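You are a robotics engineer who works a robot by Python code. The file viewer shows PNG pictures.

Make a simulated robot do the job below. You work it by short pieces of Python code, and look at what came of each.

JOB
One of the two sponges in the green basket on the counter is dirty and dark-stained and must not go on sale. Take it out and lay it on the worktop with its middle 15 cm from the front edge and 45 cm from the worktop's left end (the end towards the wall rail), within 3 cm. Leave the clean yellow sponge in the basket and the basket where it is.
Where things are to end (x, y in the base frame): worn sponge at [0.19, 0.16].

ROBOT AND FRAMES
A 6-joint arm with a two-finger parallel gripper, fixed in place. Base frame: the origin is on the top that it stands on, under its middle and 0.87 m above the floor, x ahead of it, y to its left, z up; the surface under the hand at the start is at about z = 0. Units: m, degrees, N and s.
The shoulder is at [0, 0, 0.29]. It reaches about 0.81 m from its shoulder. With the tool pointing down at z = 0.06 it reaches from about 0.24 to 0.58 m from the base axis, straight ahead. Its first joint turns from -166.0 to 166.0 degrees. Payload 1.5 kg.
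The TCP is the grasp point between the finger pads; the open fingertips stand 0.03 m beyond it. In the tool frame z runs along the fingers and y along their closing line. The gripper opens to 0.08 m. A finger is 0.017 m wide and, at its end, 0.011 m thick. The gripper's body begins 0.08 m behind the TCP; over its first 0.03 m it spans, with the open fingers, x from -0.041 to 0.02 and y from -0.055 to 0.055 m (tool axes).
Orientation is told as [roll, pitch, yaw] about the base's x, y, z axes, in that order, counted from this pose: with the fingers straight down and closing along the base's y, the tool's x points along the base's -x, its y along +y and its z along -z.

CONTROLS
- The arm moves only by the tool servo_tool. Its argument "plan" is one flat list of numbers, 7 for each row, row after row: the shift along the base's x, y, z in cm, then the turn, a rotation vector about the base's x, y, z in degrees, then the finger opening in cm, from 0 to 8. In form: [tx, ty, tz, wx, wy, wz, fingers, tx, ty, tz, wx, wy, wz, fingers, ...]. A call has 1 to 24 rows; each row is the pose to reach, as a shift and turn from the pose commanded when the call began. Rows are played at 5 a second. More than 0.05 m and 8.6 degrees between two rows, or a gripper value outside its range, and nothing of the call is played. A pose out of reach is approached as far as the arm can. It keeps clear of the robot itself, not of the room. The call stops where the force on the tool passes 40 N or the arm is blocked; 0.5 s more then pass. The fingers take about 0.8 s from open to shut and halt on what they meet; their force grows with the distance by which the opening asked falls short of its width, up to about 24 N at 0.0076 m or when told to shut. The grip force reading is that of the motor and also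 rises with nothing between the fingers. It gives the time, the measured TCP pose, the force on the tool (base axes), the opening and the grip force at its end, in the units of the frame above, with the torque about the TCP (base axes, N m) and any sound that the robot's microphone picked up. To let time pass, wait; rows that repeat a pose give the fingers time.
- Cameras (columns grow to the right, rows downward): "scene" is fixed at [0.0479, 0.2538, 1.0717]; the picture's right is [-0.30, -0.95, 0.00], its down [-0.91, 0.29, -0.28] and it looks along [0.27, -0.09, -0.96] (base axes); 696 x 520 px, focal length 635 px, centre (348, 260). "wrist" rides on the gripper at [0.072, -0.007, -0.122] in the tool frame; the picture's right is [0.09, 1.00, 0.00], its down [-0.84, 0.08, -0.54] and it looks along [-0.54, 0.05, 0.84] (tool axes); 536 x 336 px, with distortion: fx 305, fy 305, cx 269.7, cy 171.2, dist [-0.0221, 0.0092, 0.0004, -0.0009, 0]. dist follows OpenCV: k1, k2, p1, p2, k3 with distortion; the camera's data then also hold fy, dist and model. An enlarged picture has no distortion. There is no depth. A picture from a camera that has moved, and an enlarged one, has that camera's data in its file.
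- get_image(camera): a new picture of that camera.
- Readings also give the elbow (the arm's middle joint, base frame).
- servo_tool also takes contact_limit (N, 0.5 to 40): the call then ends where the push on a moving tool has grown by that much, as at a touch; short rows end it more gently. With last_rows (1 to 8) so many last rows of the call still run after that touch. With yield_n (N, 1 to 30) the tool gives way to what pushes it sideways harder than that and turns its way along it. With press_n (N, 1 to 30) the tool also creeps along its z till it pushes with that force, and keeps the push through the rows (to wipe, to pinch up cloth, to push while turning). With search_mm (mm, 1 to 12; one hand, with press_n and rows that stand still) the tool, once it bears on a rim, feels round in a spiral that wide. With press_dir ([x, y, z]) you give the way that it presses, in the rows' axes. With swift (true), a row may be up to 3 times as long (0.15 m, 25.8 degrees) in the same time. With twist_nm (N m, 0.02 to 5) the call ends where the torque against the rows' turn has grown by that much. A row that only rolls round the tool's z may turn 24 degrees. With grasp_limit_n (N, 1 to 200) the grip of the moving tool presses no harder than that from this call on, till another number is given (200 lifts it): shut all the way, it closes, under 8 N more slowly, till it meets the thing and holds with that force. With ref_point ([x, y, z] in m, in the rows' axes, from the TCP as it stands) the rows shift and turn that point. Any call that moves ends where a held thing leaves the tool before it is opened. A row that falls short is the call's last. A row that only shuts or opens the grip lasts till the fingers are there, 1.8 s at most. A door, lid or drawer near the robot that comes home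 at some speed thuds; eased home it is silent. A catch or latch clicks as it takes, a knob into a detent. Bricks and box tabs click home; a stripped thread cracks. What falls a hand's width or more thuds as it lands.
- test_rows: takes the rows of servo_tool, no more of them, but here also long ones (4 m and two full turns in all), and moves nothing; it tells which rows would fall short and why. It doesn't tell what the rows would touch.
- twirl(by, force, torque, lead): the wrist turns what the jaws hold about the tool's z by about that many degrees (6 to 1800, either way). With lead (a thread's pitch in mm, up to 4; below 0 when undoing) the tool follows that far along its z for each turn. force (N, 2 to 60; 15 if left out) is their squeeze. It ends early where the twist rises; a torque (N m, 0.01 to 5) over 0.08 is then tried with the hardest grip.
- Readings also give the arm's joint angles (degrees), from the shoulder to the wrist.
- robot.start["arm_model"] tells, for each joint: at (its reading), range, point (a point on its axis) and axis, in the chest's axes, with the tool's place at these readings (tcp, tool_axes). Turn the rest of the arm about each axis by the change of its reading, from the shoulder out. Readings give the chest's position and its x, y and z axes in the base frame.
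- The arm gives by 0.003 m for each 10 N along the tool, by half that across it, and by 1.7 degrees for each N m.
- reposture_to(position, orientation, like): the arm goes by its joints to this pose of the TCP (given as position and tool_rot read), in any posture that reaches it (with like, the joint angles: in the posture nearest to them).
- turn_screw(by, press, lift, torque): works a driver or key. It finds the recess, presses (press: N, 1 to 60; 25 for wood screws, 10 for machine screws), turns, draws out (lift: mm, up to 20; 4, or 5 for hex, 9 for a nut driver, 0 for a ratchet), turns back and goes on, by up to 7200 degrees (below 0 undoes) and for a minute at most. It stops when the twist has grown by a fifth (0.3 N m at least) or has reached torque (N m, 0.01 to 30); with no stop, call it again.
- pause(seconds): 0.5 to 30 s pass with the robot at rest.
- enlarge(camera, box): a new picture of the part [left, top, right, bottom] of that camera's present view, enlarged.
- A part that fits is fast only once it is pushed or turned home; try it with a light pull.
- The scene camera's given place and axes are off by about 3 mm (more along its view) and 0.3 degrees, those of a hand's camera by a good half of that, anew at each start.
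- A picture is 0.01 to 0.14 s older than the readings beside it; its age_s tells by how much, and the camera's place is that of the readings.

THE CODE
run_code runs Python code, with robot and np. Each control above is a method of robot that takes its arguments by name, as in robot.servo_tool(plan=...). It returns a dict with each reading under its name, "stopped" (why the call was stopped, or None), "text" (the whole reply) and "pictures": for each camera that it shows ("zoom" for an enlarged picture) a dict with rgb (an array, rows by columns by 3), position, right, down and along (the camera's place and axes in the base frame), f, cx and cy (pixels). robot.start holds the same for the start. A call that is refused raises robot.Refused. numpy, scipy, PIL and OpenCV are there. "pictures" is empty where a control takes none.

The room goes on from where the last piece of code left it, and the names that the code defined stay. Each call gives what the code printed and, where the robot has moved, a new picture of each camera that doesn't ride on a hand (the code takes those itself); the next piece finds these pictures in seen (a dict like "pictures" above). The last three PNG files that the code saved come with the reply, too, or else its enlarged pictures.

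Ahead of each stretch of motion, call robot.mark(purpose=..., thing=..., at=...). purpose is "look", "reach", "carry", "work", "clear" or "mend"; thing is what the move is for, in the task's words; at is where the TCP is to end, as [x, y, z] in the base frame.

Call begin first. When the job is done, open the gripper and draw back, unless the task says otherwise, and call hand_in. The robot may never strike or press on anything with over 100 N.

Request:
begin()

```text
The code runs in /workdir/runs/start0.
time: 0.0
position: [0.418, 0.0286, 0.2763]
tool_rot: [0.1, 0.0, 0.0]
wrist_force: [-0.6, -0.3, 0.4]
wrist_torque: [0.02, -0.01, -0.05]
opening: 0.0799
grasp_force: 0.1
joint angles: [-4.0, 22.5, 0.0, 84.6, -25.2, 86.6, -21.3]
elbow: [0.1443, 0.0096, 0.5569]
chest position: [-0.0005, -0.0007, 0.2892]
chest axes: [[1.0, 0.0004, 0.0], [-0.0004, 1.0, 0.0], [0.0, 0.0, 1.0]]
at 0 s; pictures: scene
```

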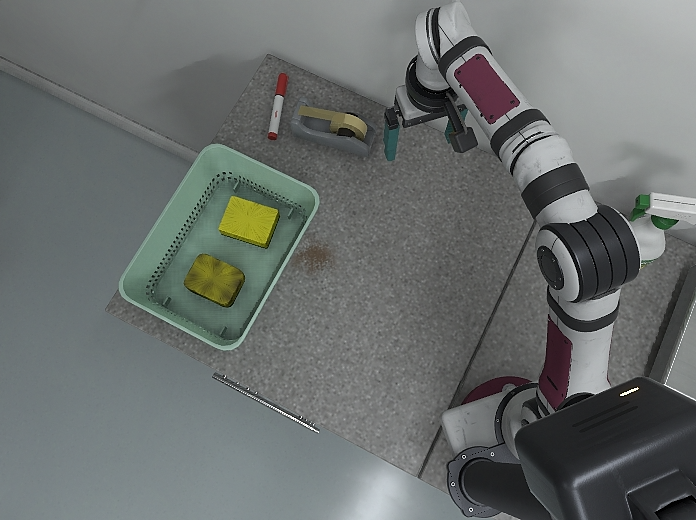

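```python
print(robot.start.keys())
print(robot.start['arm_model'])
from PIL import Image
s=robot.get_image(camera='scene'); S=s['pictures']['scene']
print({k:v for k,v in S.items() if k!='rgb'})
z=robot.enlarge(camera='scene',box=[100,130,340,360]); Z=z['pictures']['zoom']
print({k:v for k,v in Z.items() if k!='rgb'}, Z['rgb'].shape)
Image.fromarray(Z['rgb']).save('z1.png')
z=robot.enlarge(camera='scene',box=[160,235,276,322]); Z2=z['pictures']['zoom']
print({k:v for k,v in Z2.items() if k!='rgb'}, Z2['rgb'].shape)
Image.fromarray(Z2['rgb']).save('z2.png')
w=robot.get_image(camera='wrist'); W=w['pictures']['wrist']
print({k:v for k,v in W.items() if k!='rgb'})
Image.fromarray(W['rgb']).save('w.png')
```

```text
dict_keys(['stopped', 'text', 'time', 'position', 'tool_rot', 'wrist_force', 'wrist_torque', 'opening', 'grasp_force', 'joint angles', 'elbow', 'chest position', 'chest axes', 'pictures', 'arm_model'])
{'at': [-3.96, 22.49, 0.0, 84.64, -25.17, 86.58, -21.31], 'range': [[-164.0, 164.0], [-84.0, 118.0], [0.0, 0.0], [2.0, 147.0], [-164.0, 164.0], [-164.0, 164.0], [-172.0, 172.0]], 'point': [[0.0, 0.0, -0.1], [0.0, 0.0, 0.0], [0.0343, 0.0024, 0.0832], [0.1421, 0.0098, 0.2658], [0.2364, 0.0164, 0.268], [0.4179, 0.0289, 0.212], [0.4179, 0.029, 0.142]], 'axis': [[0.0, 0.0, -1.0], [-0.0691, 0.9976, 0.0], [0.0, 0.0, 0.0], [-0.0691, 0.9976, 0.0], [0.9534, 0.066, -0.2945], [0.3145, 0.8073, -0.4993], [0.0003, 0.0009, -1.0]], 'slides': [False, False, False, False, False, False, False], 'tcp': [0.4179, 0.0292, -0.0131], 'tool_axes': [[-1.0, -0.0004, -0.0003], [-0.0004, 1.0, 0.0009], [0.0003, 0.0009, -1.0]]}
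{'position': array([0.0479, 0.2538, 1.0717]), 'right': array([-0.2987, -0.9543,  0.    ]), 'down': array([-0.9149,  0.2864, -0.2844]), 'along': array([ 0.2714, -0.085 , -0.9587]), 'f': 635.4, 'cx': 348.0, 'cy': 260.0, 'age_s': 0.072}
{'position': array([0.0479, 0.2538, 1.0717]), 'right': array([-0.2987, -0.9543,  0.    ]), 'down': array([-0.9149,  0.2864, -0.2844]), 'along': array([ 0.2714, -0.085 , -0.9587]), 'f': 1436.5, 'cx': 637.4, 'cy': 293.9, 'age_s': 0.072} (520, 696, 3)
{'position': array([0.0479, 0.2538, 1.0717]), 'right': array([-0.2987, -0.9543,  0.    ]), 'down': array([-0.9149,  0.2864, -0.2844]), 'along': array([ 0.2714, -0.085 , -0.9587]), 'f': 3797.5, 'cx': 1125.0, 'cy': 149.4, 'age_s': 0.072} (520, 696, 3)
{'position': array([0.345 , 0.0224, 0.3971]), 'right': array([-0.0933,  0.9957,  0.0014]), 'down': array([0.837 , 0.0777, 0.5417]), 'along': array([ 0.5392,  0.0517, -0.8406]), 'f': 305.0, 'cx': 269.7, 'cy': 171.2, 'fy': 305.0, 'dist': array([-0.0221,  0.0092,  0.0004, -0.0009,  0.    ]), 'model': 'radial', 'age_s': 0.102}
at 0 s; pictures: z1.png, z2.png, w.png
```

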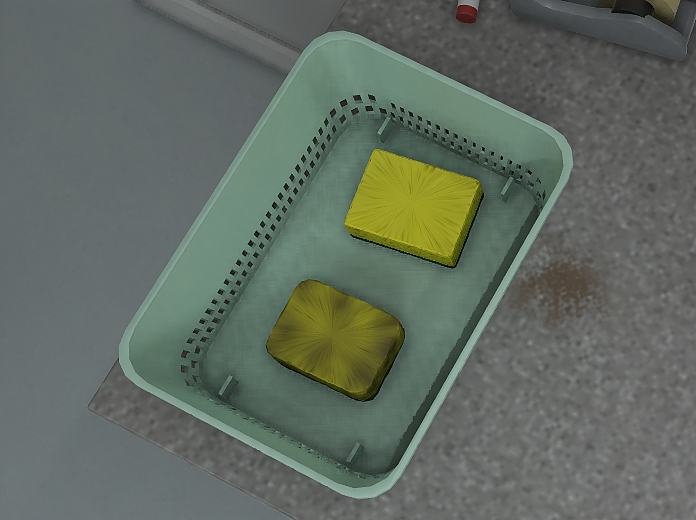

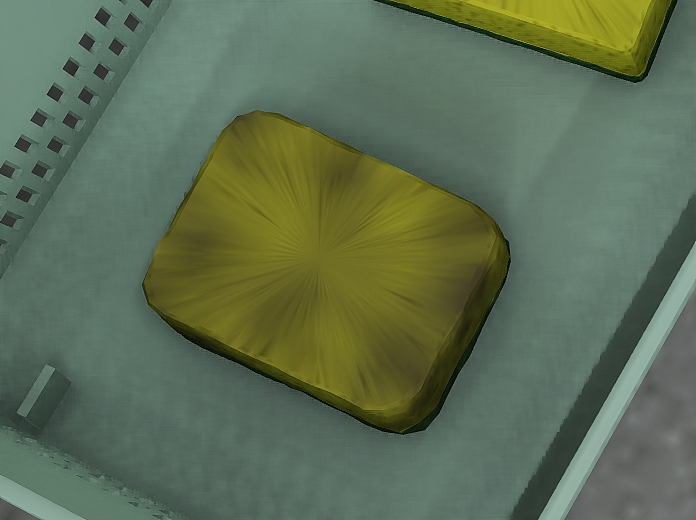

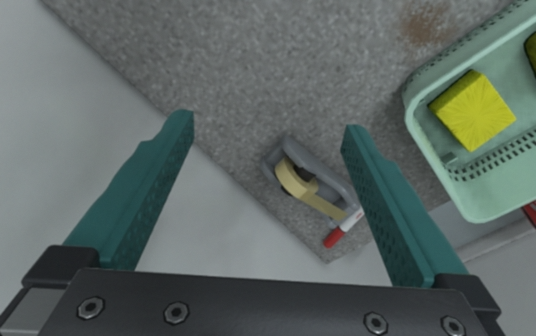

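```python
import cv2
def ray(P,u,v):
    if 'dist' in P:
        K=np.array([[P['f'],0,P['cx']],[0,P['fy'],P['cy']],[0,0,1]])
        x,y=cv2.undistortPoints(np.array([[[u,v]]],float),K,np.array(P['dist']))[0,0]
    else:
        x=(u-P['cx'])/P['f'];y=(v-P['cy'])/P['f']
    d=P['along']+x*P['right']+y*P['down']
    return P['position'],d/np.linalg.norm(d)
def onz(P,u,v,z):
    o,d=ray(P,u,v); return o+d*(z-o[2])/d[2]
def tri(*rs):
    A=np.zeros((3,3));b=np.zeros(3)
    for o,d in rs:
        M=np.eye(3)-np.outer(d,d);A+=M;b+=M@o
    p=np.linalg.solve(A,b)
    return p,[float(np.linalg.norm(np.cross(p-o,d))) for o,d in rs]
def proj(P,p):
    q=np.array(p)-P['position']
    return np.array([P['cx']+P['f']*(q@P['right'])/(q@P['along']),P['cy']+P['f']*(q@P['down'])/(q@P['along'])])
np.set_printoptions(precision=4,suppress=True)
c1=onz(Z,88,407,0);c2=onz(S,268,53,0);c3=onz(S,418,478,0)
print(c1,c2,c3)
ef=(c3-c1)/np.linalg.norm(c3-c1); el=(c2-c1)/np.linalg.norm(c2-c1)
print(ef,el,ef@el, c1+0.45*ef+0.15*el, proj(S,[.19,.16,0]))
print('corner',tri(ray(S,268,53),ray(W,327,264)))
print('clean centre',tri(ray(Z,413,201),ray(W,477,112)))
zz=robot.enlarge(camera='wrist',box=[376,0,536,240]); WZ=zz['pictures']['zoom']
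print({k:v for k,v in WZ.items() if k!='rgb'}, WZ['rgb'].shape)
Image.fromarray(WZ['rgb']).save('wz.png')
Image.fromarray(W['rgb']).resize((1608,1008),Image.BICUBIC).save('w3.png')
```

```text
[0.3905 0.5843 0.    ] [0.7991 0.1818 0.    ] [-0.0286  0.1606  0.    ]
[-0.7032 -0.711   0.    ] [ 0.7125 -0.7017  0.    ] -0.002196511696583707 [0.1809 0.1591 0.    ] [375.847  347.5142]
corner (array([ 0.8047,  0.18  , -0.0047]), [0.002346894815239948, 0.002346894815239936])
clean centre (array([0.4668, 0.3044, 0.0271]), [0.000199568922243984, 0.00019956892224397827])
{'position': array([0.345 , 0.0224, 0.3971]), 'right': array([-0.0933,  0.9957,  0.0014]), 'down': array([0.837 , 0.0777, 0.5417]), 'along': array([ 0.5392,  0.0517, -0.8406]), 'f': 415.6, 'cx': 151.6, 'cy': 236.9, 'age_s': 0.102} (332, 536, 3)
at 0 s; pictures: wz.png, w3.png
```

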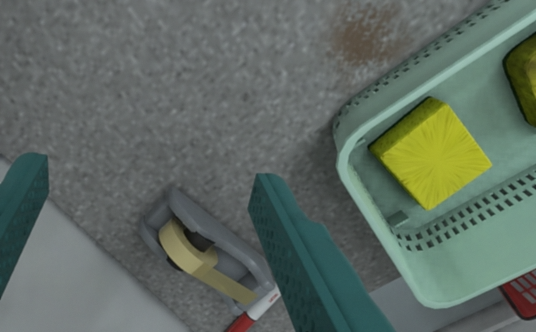

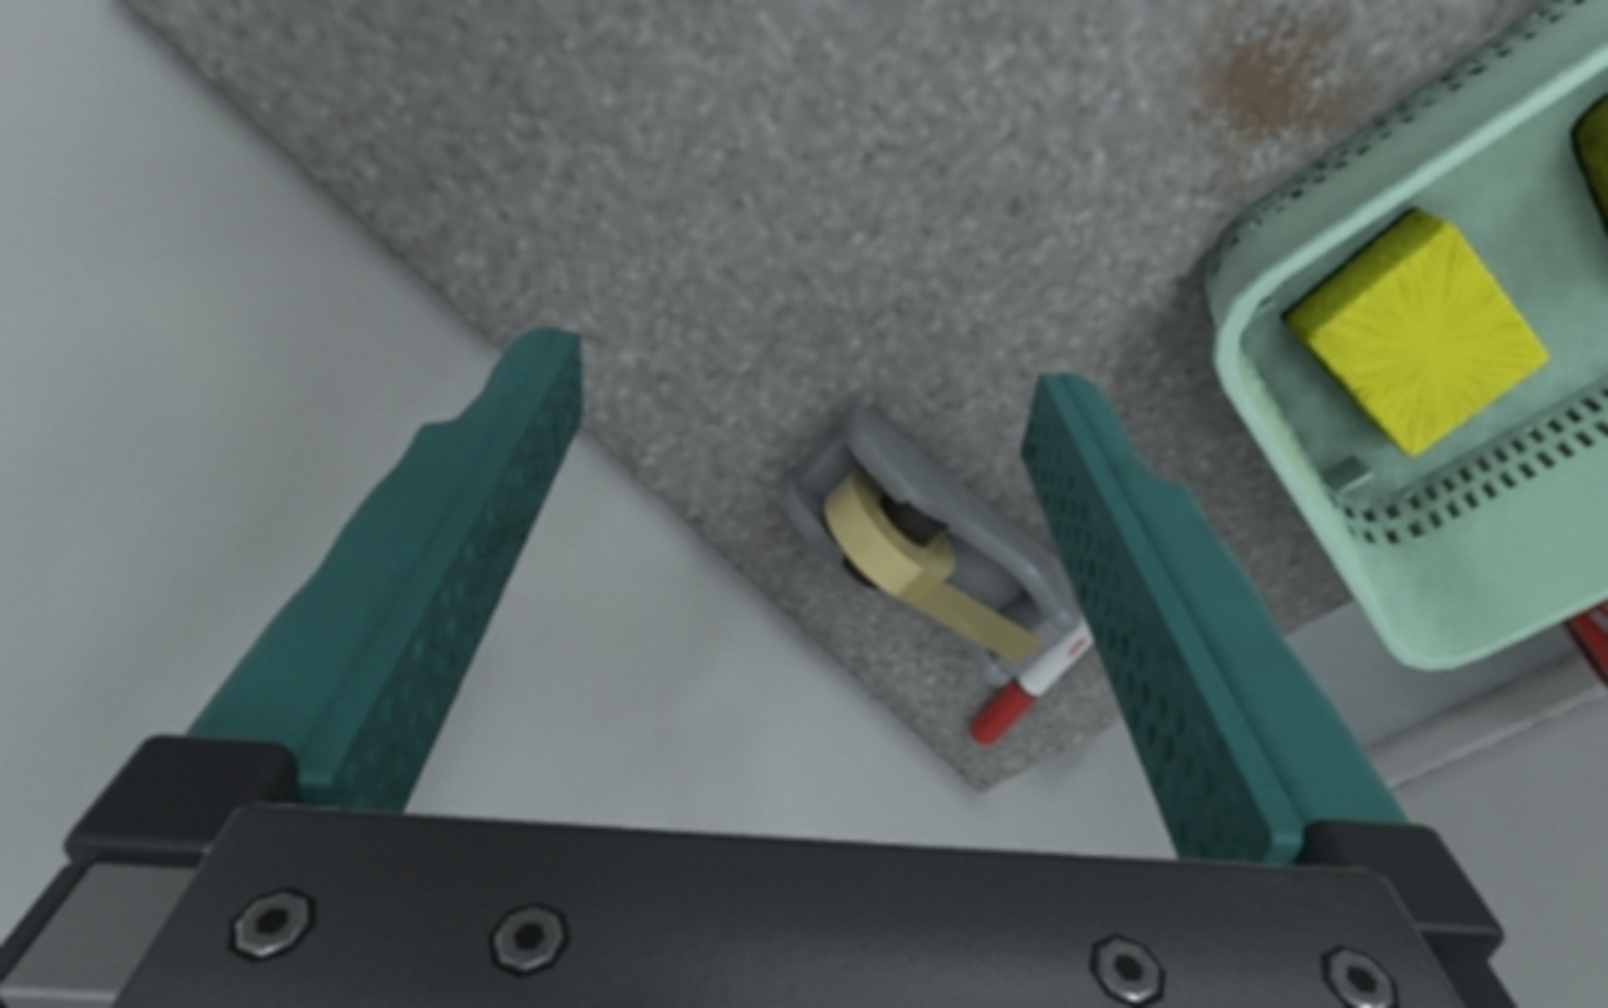

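```python
for a,b in [((375,149),(1413,455)),((345,224),(1548,356)),((481,181),(1305,337)),((447,257),(1447,224))]:
    print('clean',tri(ray(Z,*a),ray(W,b[0]/3,b[1]/3)))
print('rim far-left',tri(ray(Z,328,33),ray(W,1420/3,668/3)))
print('rim far-right',tri(ray(Z,568,145),ray(W,1218/3,345/3)))
for zt in (0.028,0.033):
    print(zt,'centre',onz(Z2,318,258,zt))
    pts={k:onz(Z2,*v,zt) for k,v in dict(a1=(280,115),a2=(470,203),b1=(497,245),b2=(420,388),c1=(365,408),c2=(175,318),d1=(147,270),d2=(222,135)).items()}
    for k in 'abcd':
        d=pts[k+'2']-pts[k+'1'];print(k,pts[k+'1'],pts[k+'2'],np.degrees(np.arctan2(d[1],d[0])))
    m={k:(pts[k+'1']+pts[k+'2'])/2 for k in 'abcd'}
    print(np.linalg.norm(m['a']-m['c']),np.linalg.norm(m['b']-m['d']))
for zr in (0.10,0.12):
    print(zr,[onz(Z,*p,zr) for p in [(305,50),(122,340),(135,382),(345,495),(395,480),(572,172),(555,130),(352,33)]])
```

```text
clean (array([0.5205, 0.3216, 0.0277]), [0.002768579171608644, 0.0027685791716085544])
clean (array([0.4676, 0.3595, 0.0267]), [0.0028207375065356153, 0.0028207375065355225])
clean (array([0.4704, 0.25  , 0.0254]), [0.0023861322067084503, 0.0023861322067083466])
clean (array([0.4191, 0.2919, 0.0217]), [0.0019474282895095487, 0.0019474282895094771])
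rim far-left (array([0.597 , 0.3273, 0.0869]), [0.003829845292514318, 0.0038298452925143783])
rim far-right (array([0.4544, 0.1813, 0.0875]), [0.0030505331652128033, 0.0030505331652127096])
0.028 centre [0.3812 0.3898 0.028 ]
a [0.4258 0.39   0.028 ] [0.384  0.3445 0.028 ] -132.55482556833923
b [0.3697 0.3403 0.028 ] [0.3358 0.3715 0.028 ] 137.3016196450335
c [0.3348 0.3877 0.028 ] [0.3762 0.4326 0.028 ] 47.38370279812333
d [0.3922 0.437  0.028 ] [0.4249 0.4073 0.028 ] -42.29152436321709
0.06544494405739522 0.08663748519353498
0.033 centre [0.3796 0.3892 0.033 ]
a [0.4239 0.3893 0.033 ] [0.3824 0.344  0.033 ] -132.55482556833923
b [0.3681 0.3399 0.033 ] [0.3344 0.371  0.033 ] 137.30161964503355
c [0.3334 0.3871 0.033 ] [0.3746 0.4318 0.033 ] 47.383702798123345
d [0.3906 0.4361 0.033 ] [0.4231 0.4066 0.033 ] -42.291524363217
0.06513142032424683 0.08622243544172162
0.1 [array([0.5771, 0.3469, 0.1   ]), array([0.3985, 0.5215, 0.1   ]), array([0.3662, 0.5189, 0.1   ]), array([0.2465, 0.3991, 0.1   ]), array([0.2463, 0.3642, 0.1   ]), array([0.4249, 0.1853, 0.1   ]), array([0.4601, 0.1878, 0.1   ]), array([0.5802, 0.3101, 0.1   ])]
0.12 [array([0.5662, 0.3449, 0.12  ]), array([0.3913, 0.5159, 0.12  ]), array([0.3596, 0.5135, 0.12  ]), array([0.2425, 0.3961, 0.12  ]), array([0.2422, 0.362 , 0.12  ]), array([0.4172, 0.1867, 0.12  ]), array([0.4516, 0.1891, 0.12  ]), array([0.5693, 0.309 , 0.12  ])]
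at 0 s; pictures: none, as the robot has not moved
```

```python
from scipy.spatial.transform import Rotation as R
from scipy.special import comb
def bez(ctrl,n,ease=True):
    ctrl=np.array(ctrl,float);k=len(ctrl)-1
    t=np.linspace(0,1,400)
    B=sum(comb(k,i)*((1-t)**(k-i)*t**i)[:,None]*ctrl[i] for i in range(k+1))
    L=np.r_[0,np.cumsum(np.linalg.norm(np.diff(B,axis=0),axis=1))]
    u=np.arange(1,n+1)/n
    s=(1-np.cos(np.pi*u))/2 if ease else u
    return np.stack([np.interp(s*L[-1],L,B[:,j]) for j in range(3)],1),s
def mkplan(p0,pts,yaws,fing):
    fing=np.broadcast_to(fing,len(pts))
    return [float(x) for p,y,f in zip(pts,yaws,fing) for x in (*((p-p0)*100),0,0,y,f)]
p0=np.array(robot.start['position'])
pre=np.array([0.381,0.389,0.135])
pts,s=bez([p0,[0.41,0.20,0.276],[0.381,0.389,0.26],pre],15)
plan1=mkplan(p0,pts,47.5*np.clip(s/0.9,0,1),8)
print(pts, np.linalg.norm(np.diff(np.r_[[p0],pts],axis=0),axis=1).max())
t=robot.test_rows(plan=plan1+mkplan(p0,np.array([[.381,.389,.038],[.381,.389,.17],[.25,.23,.17],[.19,.16,.12],[.19,.16,.036]]),[47.5,47.5,46,45,45],8))
print(t['text'])
```

```text
[[0.4178 0.0333 0.2763]
 [0.4171 0.047  0.2762]
 [0.4157 0.0693 0.2759]
 [0.4137 0.0991 0.2751]
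 [0.4108 0.135  0.2733]
 [0.4071 0.1755 0.27  ]
 [0.4027 0.2185 0.2643]
 [0.3978 0.2619 0.2554]
 [0.3928 0.3032 0.2422]
 [0.3881 0.3391 0.2237]
 [0.3844 0.366  0.2001]
 [0.3821 0.3815 0.1748]
 [0.3812 0.3875 0.1534]
 [0.381  0.3889 0.1397]
 [0.381  0.389  0.135 ]] 0.04460381241171549
every row is in reach
at 0 s; pictures: scene
```

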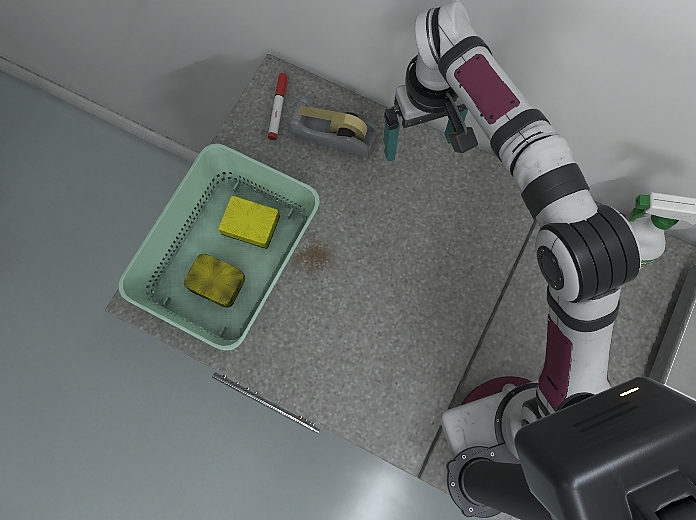

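```python
robot.mark(purpose='reach',thing='worn sponge',at=[0.381,0.389,0.038])
r=robot.servo_tool(plan=plan1); print(r['text'])
W2=robot.get_image(camera='wrist')['pictures']['wrist']
Image.fromarray(W2['rgb']).resize((1608,1008),Image.BICUBIC).save('w3.png')
```

```text
time: 3.4
position: [0.3816, 0.3906, 0.136]
tool_rot: [0.1, 0.0, 47.3]
wrist_force: [-0.3, 0.8, 0.4]
wrist_torque: [-0.02, 0.0, 0.01]
opening: 0.0799
grasp_force: 0.1
joint angles: [-45.6, 58.3, 0.0, 50.5, -24.3, 84.5, -26.2]
elbow: [0.1918, 0.1939, 0.4246]
joints allow a turn about the tool's z of: [190.0, -140.0]
chest position: [-0.0005, -0.0007, 0.2892]
chest axes: [[1.0, 0.0, 0.0], [0.0, 1.0, 0.0], [0.0, 0.0, 1.0]]
at 3 s; pictures: scene, w3.png
```

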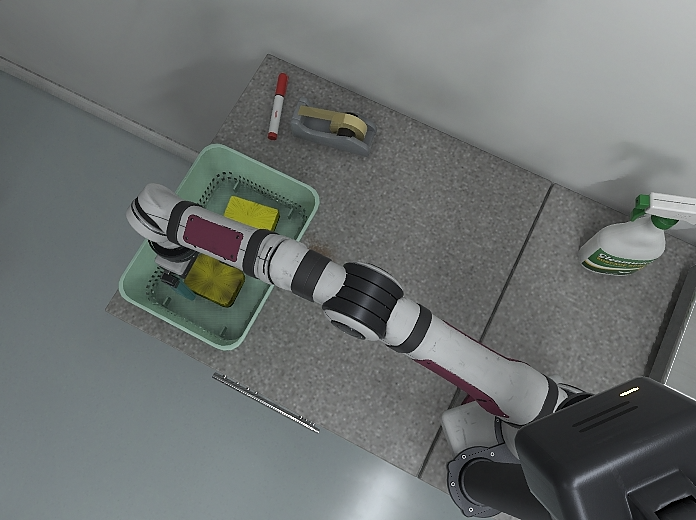

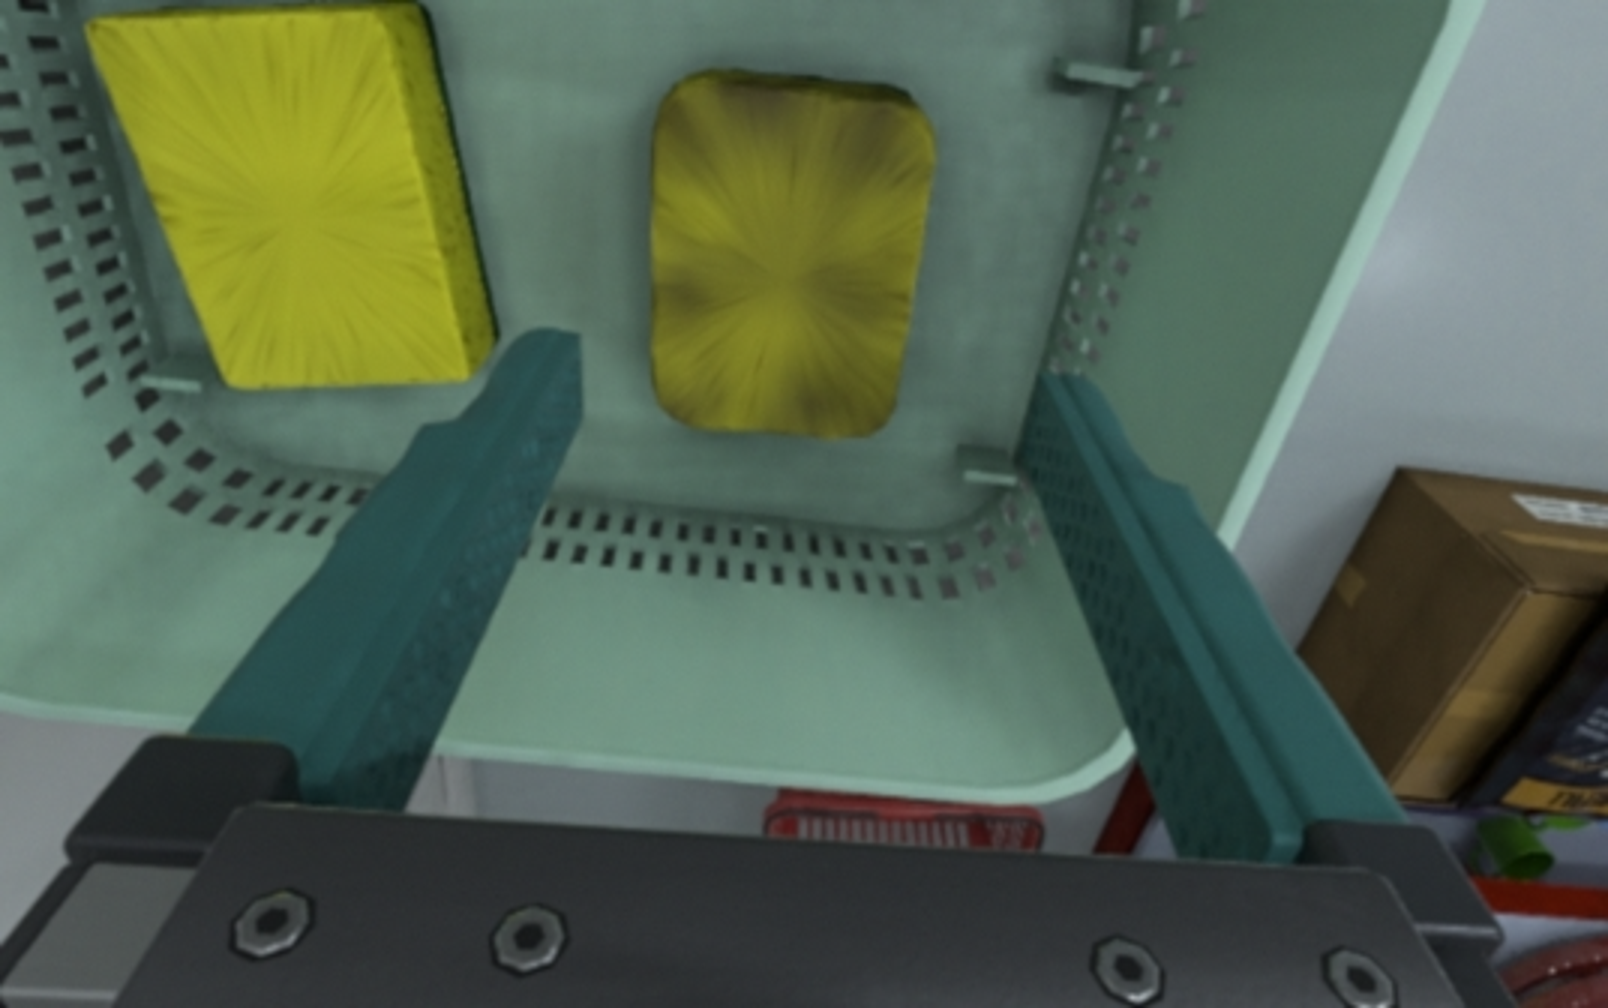

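```python
print('dark',tri(ray(Z2,318,258),ray(W2,785/3,280/3)))
print('clean',tri(ray(Z,413,201),ray(W2,300/3,220/3)),tri(ray(W,477,112),ray(W2,300/3,220/3)))
p=np.array(r['position']);a=np.radians(47.3);ex=np.array([np.cos(a),np.sin(a),0]);ey=np.array([-np.sin(a),np.cos(a),0])
loc=lambda q:np.array([(q-p)@ex,(q-p)@ey,q[2]])
for zt in(0.026,0.032):
    for n,uv in dict(c=(785,280),l1=(653,140),l2=(652,385),r1=(935,160),r2=(899,395),n=(800,88),f=(775,434)).items():
        print(n,loc(onz(W2,uv[0]/3,uv[1]/3,zt)))
for uv in [(580,336),(582,420),(1040,376),(1022,452)]:
    print('tip',loc(onz(W2,uv[0]/3,uv[1]/3,p[2]-0.03)))
print('clean bottom corner',tri(ray(Z,455,267),ray(W2,427/3,6/3)), 'top', tri(ray(Z,345,224),ray(W2,466/3,381/3)))
```

```text
dark (array([ 0.3935,  0.3956, -0.0032]), [0.0028153965752715734, 0.002815396575271613])
clean (array([0.4608, 0.3053, 0.0471]), [0.002470072636265334, 0.0024700726362653002]) (array([0.4691, 0.3042, 0.03  ]), [0.0034656408544969926, 0.003465640854496935])
c [ 0.0049 -0.0059  0.026 ]
l1 [-0.0263 -0.0397  0.026 ]
l2 [ 0.0376 -0.04    0.026 ]
r1 [-0.0279  0.0277  0.026 ]
r2 [0.0345 0.028  0.026 ]
n [-0.0408 -0.0059  0.026 ]
f [ 0.0497 -0.0053  0.026 ]
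c [ 0.0029 -0.0059  0.032 ]
l1 [-0.0275 -0.0389  0.032 ]
l2 [ 0.0348 -0.0391  0.032 ]
r1 [-0.0291  0.0268  0.032 ]
r2 [0.0317 0.0271 0.032 ]
n [-0.0416 -0.006   0.032 ]
f [ 0.0466 -0.0053  0.032 ]
tip [-0.0089 -0.0411  0.106 ]
tip [ 0.0075 -0.0414  0.106 ]
tip [-0.0087  0.0403  0.106 ]
tip [0.0069 0.0404 0.106 ]
clean bottom corner (array([ 0.4195,  0.2883, -0.0031]), [0.0033566482854736697, 0.0033566482854736307]) top (array([0.4427, 0.3531, 0.0816]), [0.0005201730627938044, 0.0005201730627937272])
at 3 s; pictures: none, as the robot has not moved
```

```python
g=p+0.003*ex-0.0053*ey; g[2]=0.040
print(g)
robot.mark(purpose='reach',thing='worn sponge',at=[float(x) for x in g])
pts,s=bez([p,[g[0],g[1],0.11],[g[0],g[1],0.09],g],7)
plan=mkplan(p,np.r_[pts,[g]],[0]*8,[8]*7+[0])
r=robot.servo_tool(plan=plan,grasp_limit_n=9); print(r['text'])
W3=robot.get_image(camera='wrist')['pictures']['wrist']
Image.fromarray(W3['rgb']).resize((1072,672),Image.BICUBIC).save('w3.png')
```

```text
[0.3875 0.3892 0.04  ]
time: 9.1
position: [0.3861, 0.3883, 0.0388]
tool_rot: [0.1, -0.1, 47.6]
wrist_force: [-0.3, 0.2, 0.1]
wrist_torque: [0.01, 0.03, -0.03]
opening: 0.0483
grasp_force: 6.1
joint angles: [-45.0, 68.1, 0.0, 51.1, -19.7, 71.5, -22.6]
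elbow: [0.2062, 0.2061, 0.3735]
joints allow a turn about the tool's z of: [190.0, -150.0]
chest position: [-0.0005, -0.0007, 0.2892]
chest axes: [[1.0, 0.0, 0.0], [0.0, 1.0, 0.0], [0.0, 0.0, 1.0]]
at 9 s; pictures: scene, w3.png
```

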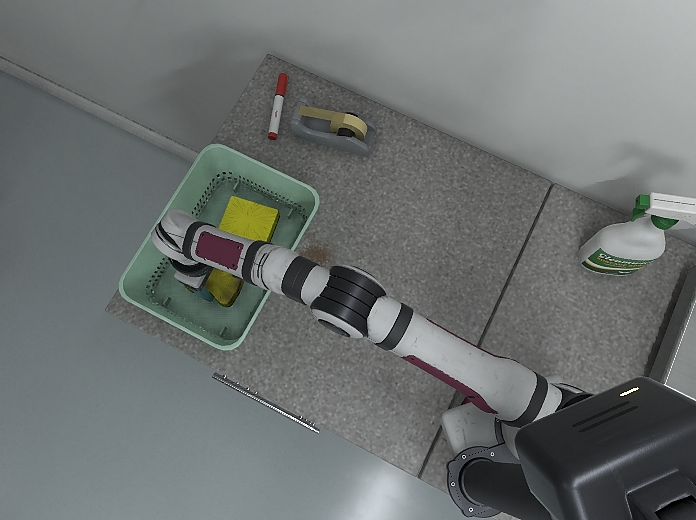

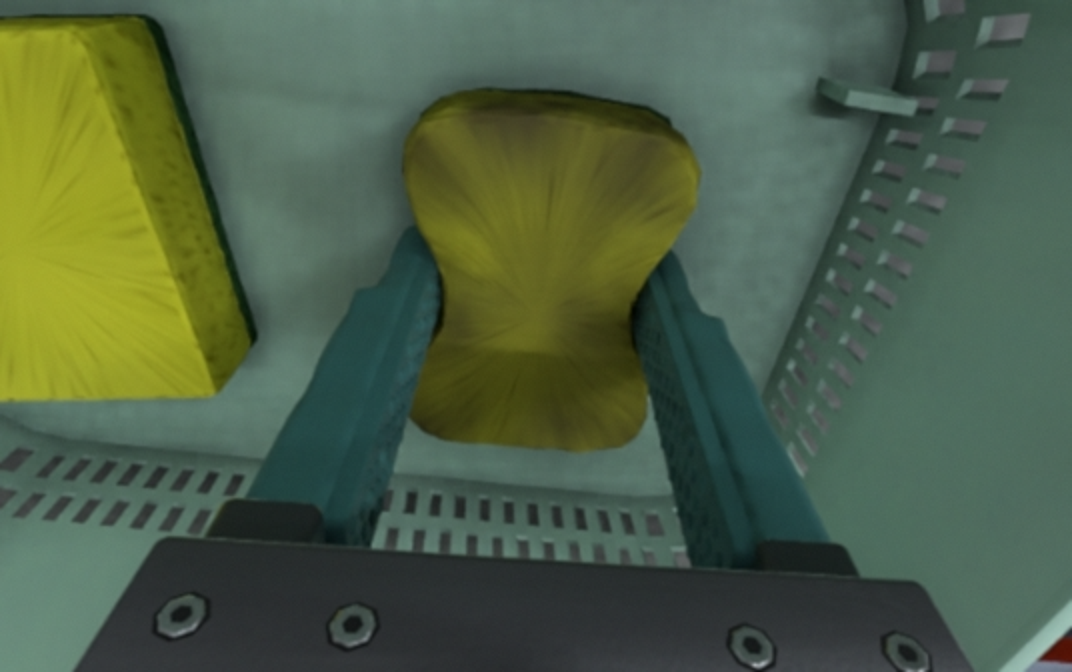

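```python
p=np.array(r['position']); goal=np.array([0.19,0.16,0.037])
pts,s=bez([p,[p[0],p[1],0.20],[p[0],p[1],0.25],[0.24,0.215,0.22],[0.19,0.16,0.17],goal],22)
for q in pts: print(q, round(float((p-q)@ex),3))
plan=mkplan(p,pts,-2.3*s,0)
t=robot.test_rows(plan=plan);print(t['text'])
clear=all(q[2]>0.15 for q in pts if 0.045<(p-q)@ex<0.18)
print(clear)
if clear and 'every row' in t['text']:
    robot.mark(purpose='carry',thing='worn sponge',at=[0.19,0.16,0.037])
    r=robot.servo_tool(plan=plan); print(r['text'])
    W4=robot.get_image(camera='wrist')['pictures']['wrist']
    Image.fromarray(W4['rgb']).resize((1072,672),Image.BICUBIC).save('w3.png')
```

```text
[0.3861 0.3883 0.0415] 0.0
[0.3861 0.3883 0.0494] 0.0
[0.3861 0.3883 0.0625] 0.0
[0.3859 0.388  0.0804] 0.0
[0.3851 0.3872 0.1028] 0.001
[0.383  0.3846 0.1291] 0.005
[0.3775 0.3781 0.1577] 0.013
[0.3652 0.3636 0.1842] 0.032
[0.3456 0.3405 0.2014] 0.063
[0.3223 0.3132 0.2077] 0.098
[0.2981 0.2849 0.2061] 0.136
[0.2744 0.2571 0.1986] 0.172
[0.252  0.2311 0.186 ] 0.206
[0.232  0.208  0.1689] 0.237
[0.2156 0.1891 0.1477] 0.262
[0.2037 0.1754 0.124 ] 0.28
[0.1963 0.167  0.1   ] 0.291
[0.1924 0.1627 0.0784] 0.297
[0.1907 0.1608 0.0607] 0.3
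[0.1901 0.1601 0.0476] 0.301
[0.19   0.16   0.0397] 0.301
[0.19  0.16  0.037] 0.301
every row is in reach
True
time: 14.0
position: [0.1904, 0.1599, 0.038]
tool_rot: [0.2, 0.0, 45.4]
wrist_force: [-0.1, -1.1, -0.1]
wrist_torque: [0.03, 0.02, 0.0]
opening: 0.0408
grasp_force: 6.9
joint angles: [-39.9, 30.1, 0.0, 141.1, -2.0, 10.1, -8.5]
elbow: [0.1342, 0.1129, 0.5354]
joints allow a turn about the tool's z of: [180.0, -160.0]
chest position: [-0.0005, -0.0007, 0.2892]
chest axes: [[1.0, 0.0, 0.0], [0.0, 1.0, 0.0], [0.0, 0.0, 1.0]]
at 14 s; pictures: scene, w3.png
```

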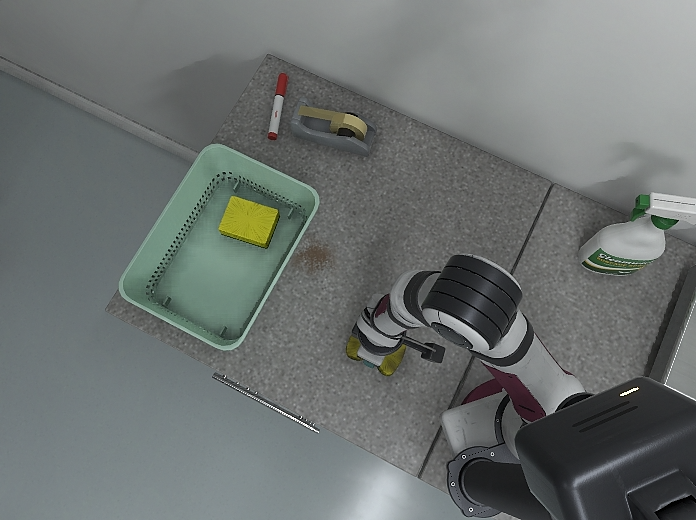

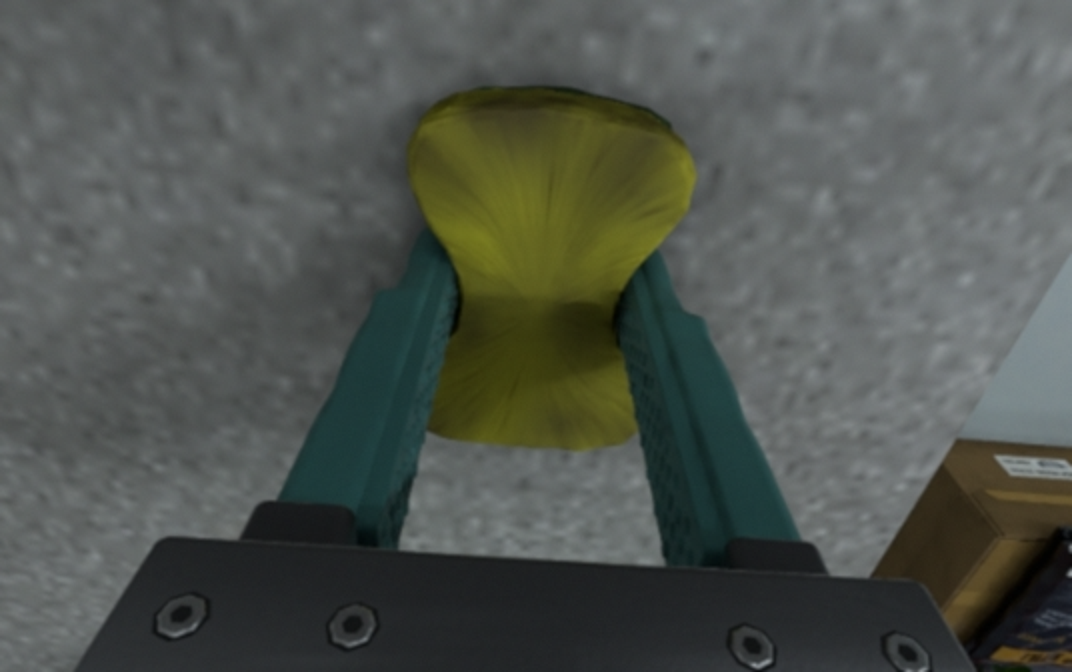

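```python
p=np.array([0.19,0.16,0.037]); q=p-[0,0,0.002]; end=np.array([0.28,0.08,0.21])
pts,s=bez([q,q+[0,0,0.10],q+[0.01,0,0.16],end],10)
plan=mkplan(p,np.r_[[q],[q],pts],[0]*12,[0]+[8]*11)
t=robot.test_rows(plan=plan);print(t['text'])
if 'every row' in t['text']:
    robot.mark(purpose='clear',thing='worn sponge',at=[float(x) for x in end])
    r=robot.servo_tool(plan=plan); print(r['text'])
    Z3=robot.enlarge(camera='scene',box=[318,308,434,395])['pictures']['zoom']
    Image.fromarray(Z3['rgb']).save('z3.png')
    Z4=robot.enlarge(camera='scene',box=[100,130,340,360])['pictures']['zoom']
    Image.fromarray(Z4['rgb']).save('z4.png')
    im=Z3['rgb'].astype(int); m=(im[...,1]-im[...,2]>25)&(im[...,0]-im[...,2]>25)
    v,u=np.nonzero(m); c=onz(Z3,u.mean(),v.mean(),0.014)
    print(c,'from left end',(c-c1)@ef,'from front',(c-c1)@el)
```

```text
every row is in reach
time: 17.1
position: [0.281, 0.0781, 0.2105]
tool_rot: [0.4, -0.1, 45.4]
wrist_force: [-0.6, 0.1, -0.5]
wrist_torque: [0.02, 0.0, 0.03]
opening: 0.08
grasp_force: 0.0
joint angles: [-15.4, 4.6, 0.0, 123.8, -15.9, 60.4, -46.4]
elbow: [0.0507, 0.0141, 0.5902]
joints allow a turn about the tool's z of: [210.0, -120.0]
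chest position: [-0.0005, -0.0007, 0.2892]
chest axes: [[1.0, 0.0, 0.0], [0.0, 1.0, 0.0], [0.0, 0.0, 1.0]]
[0.1879 0.1611 0.014 ] from left end 0.44333348271594025 from front 0.15259023879028394
at 17 s; pictures: scene, z3.png, z4.png
```

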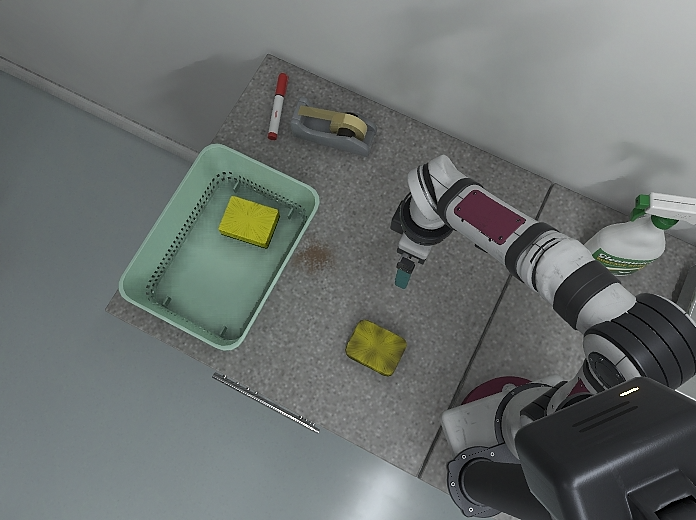

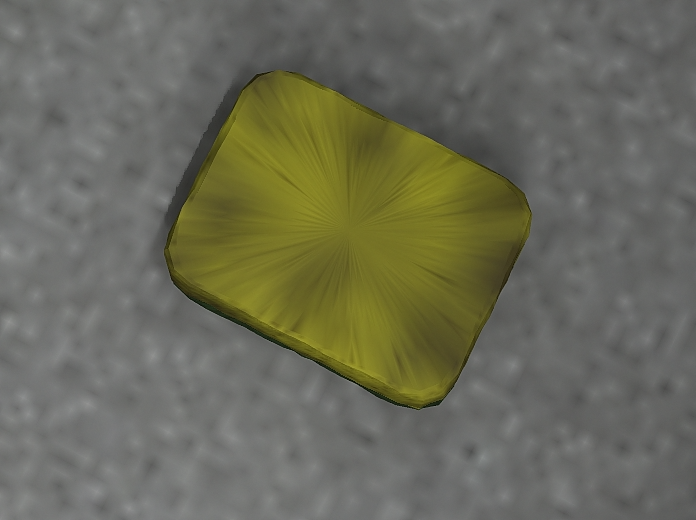

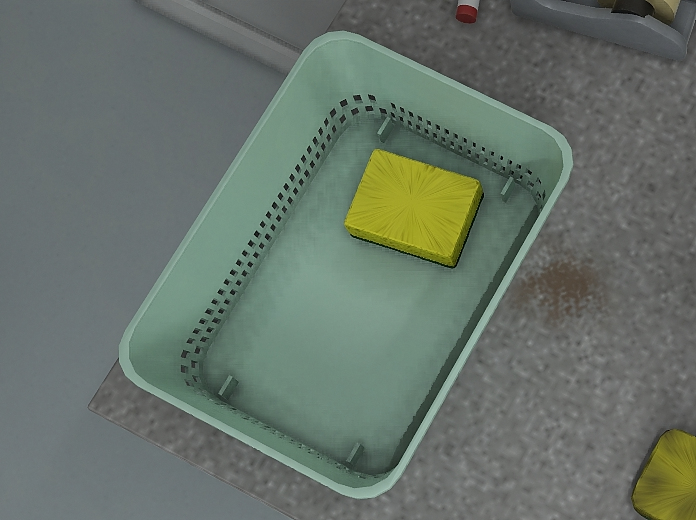

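Request:
hand_in()

```text
Handed in.
```

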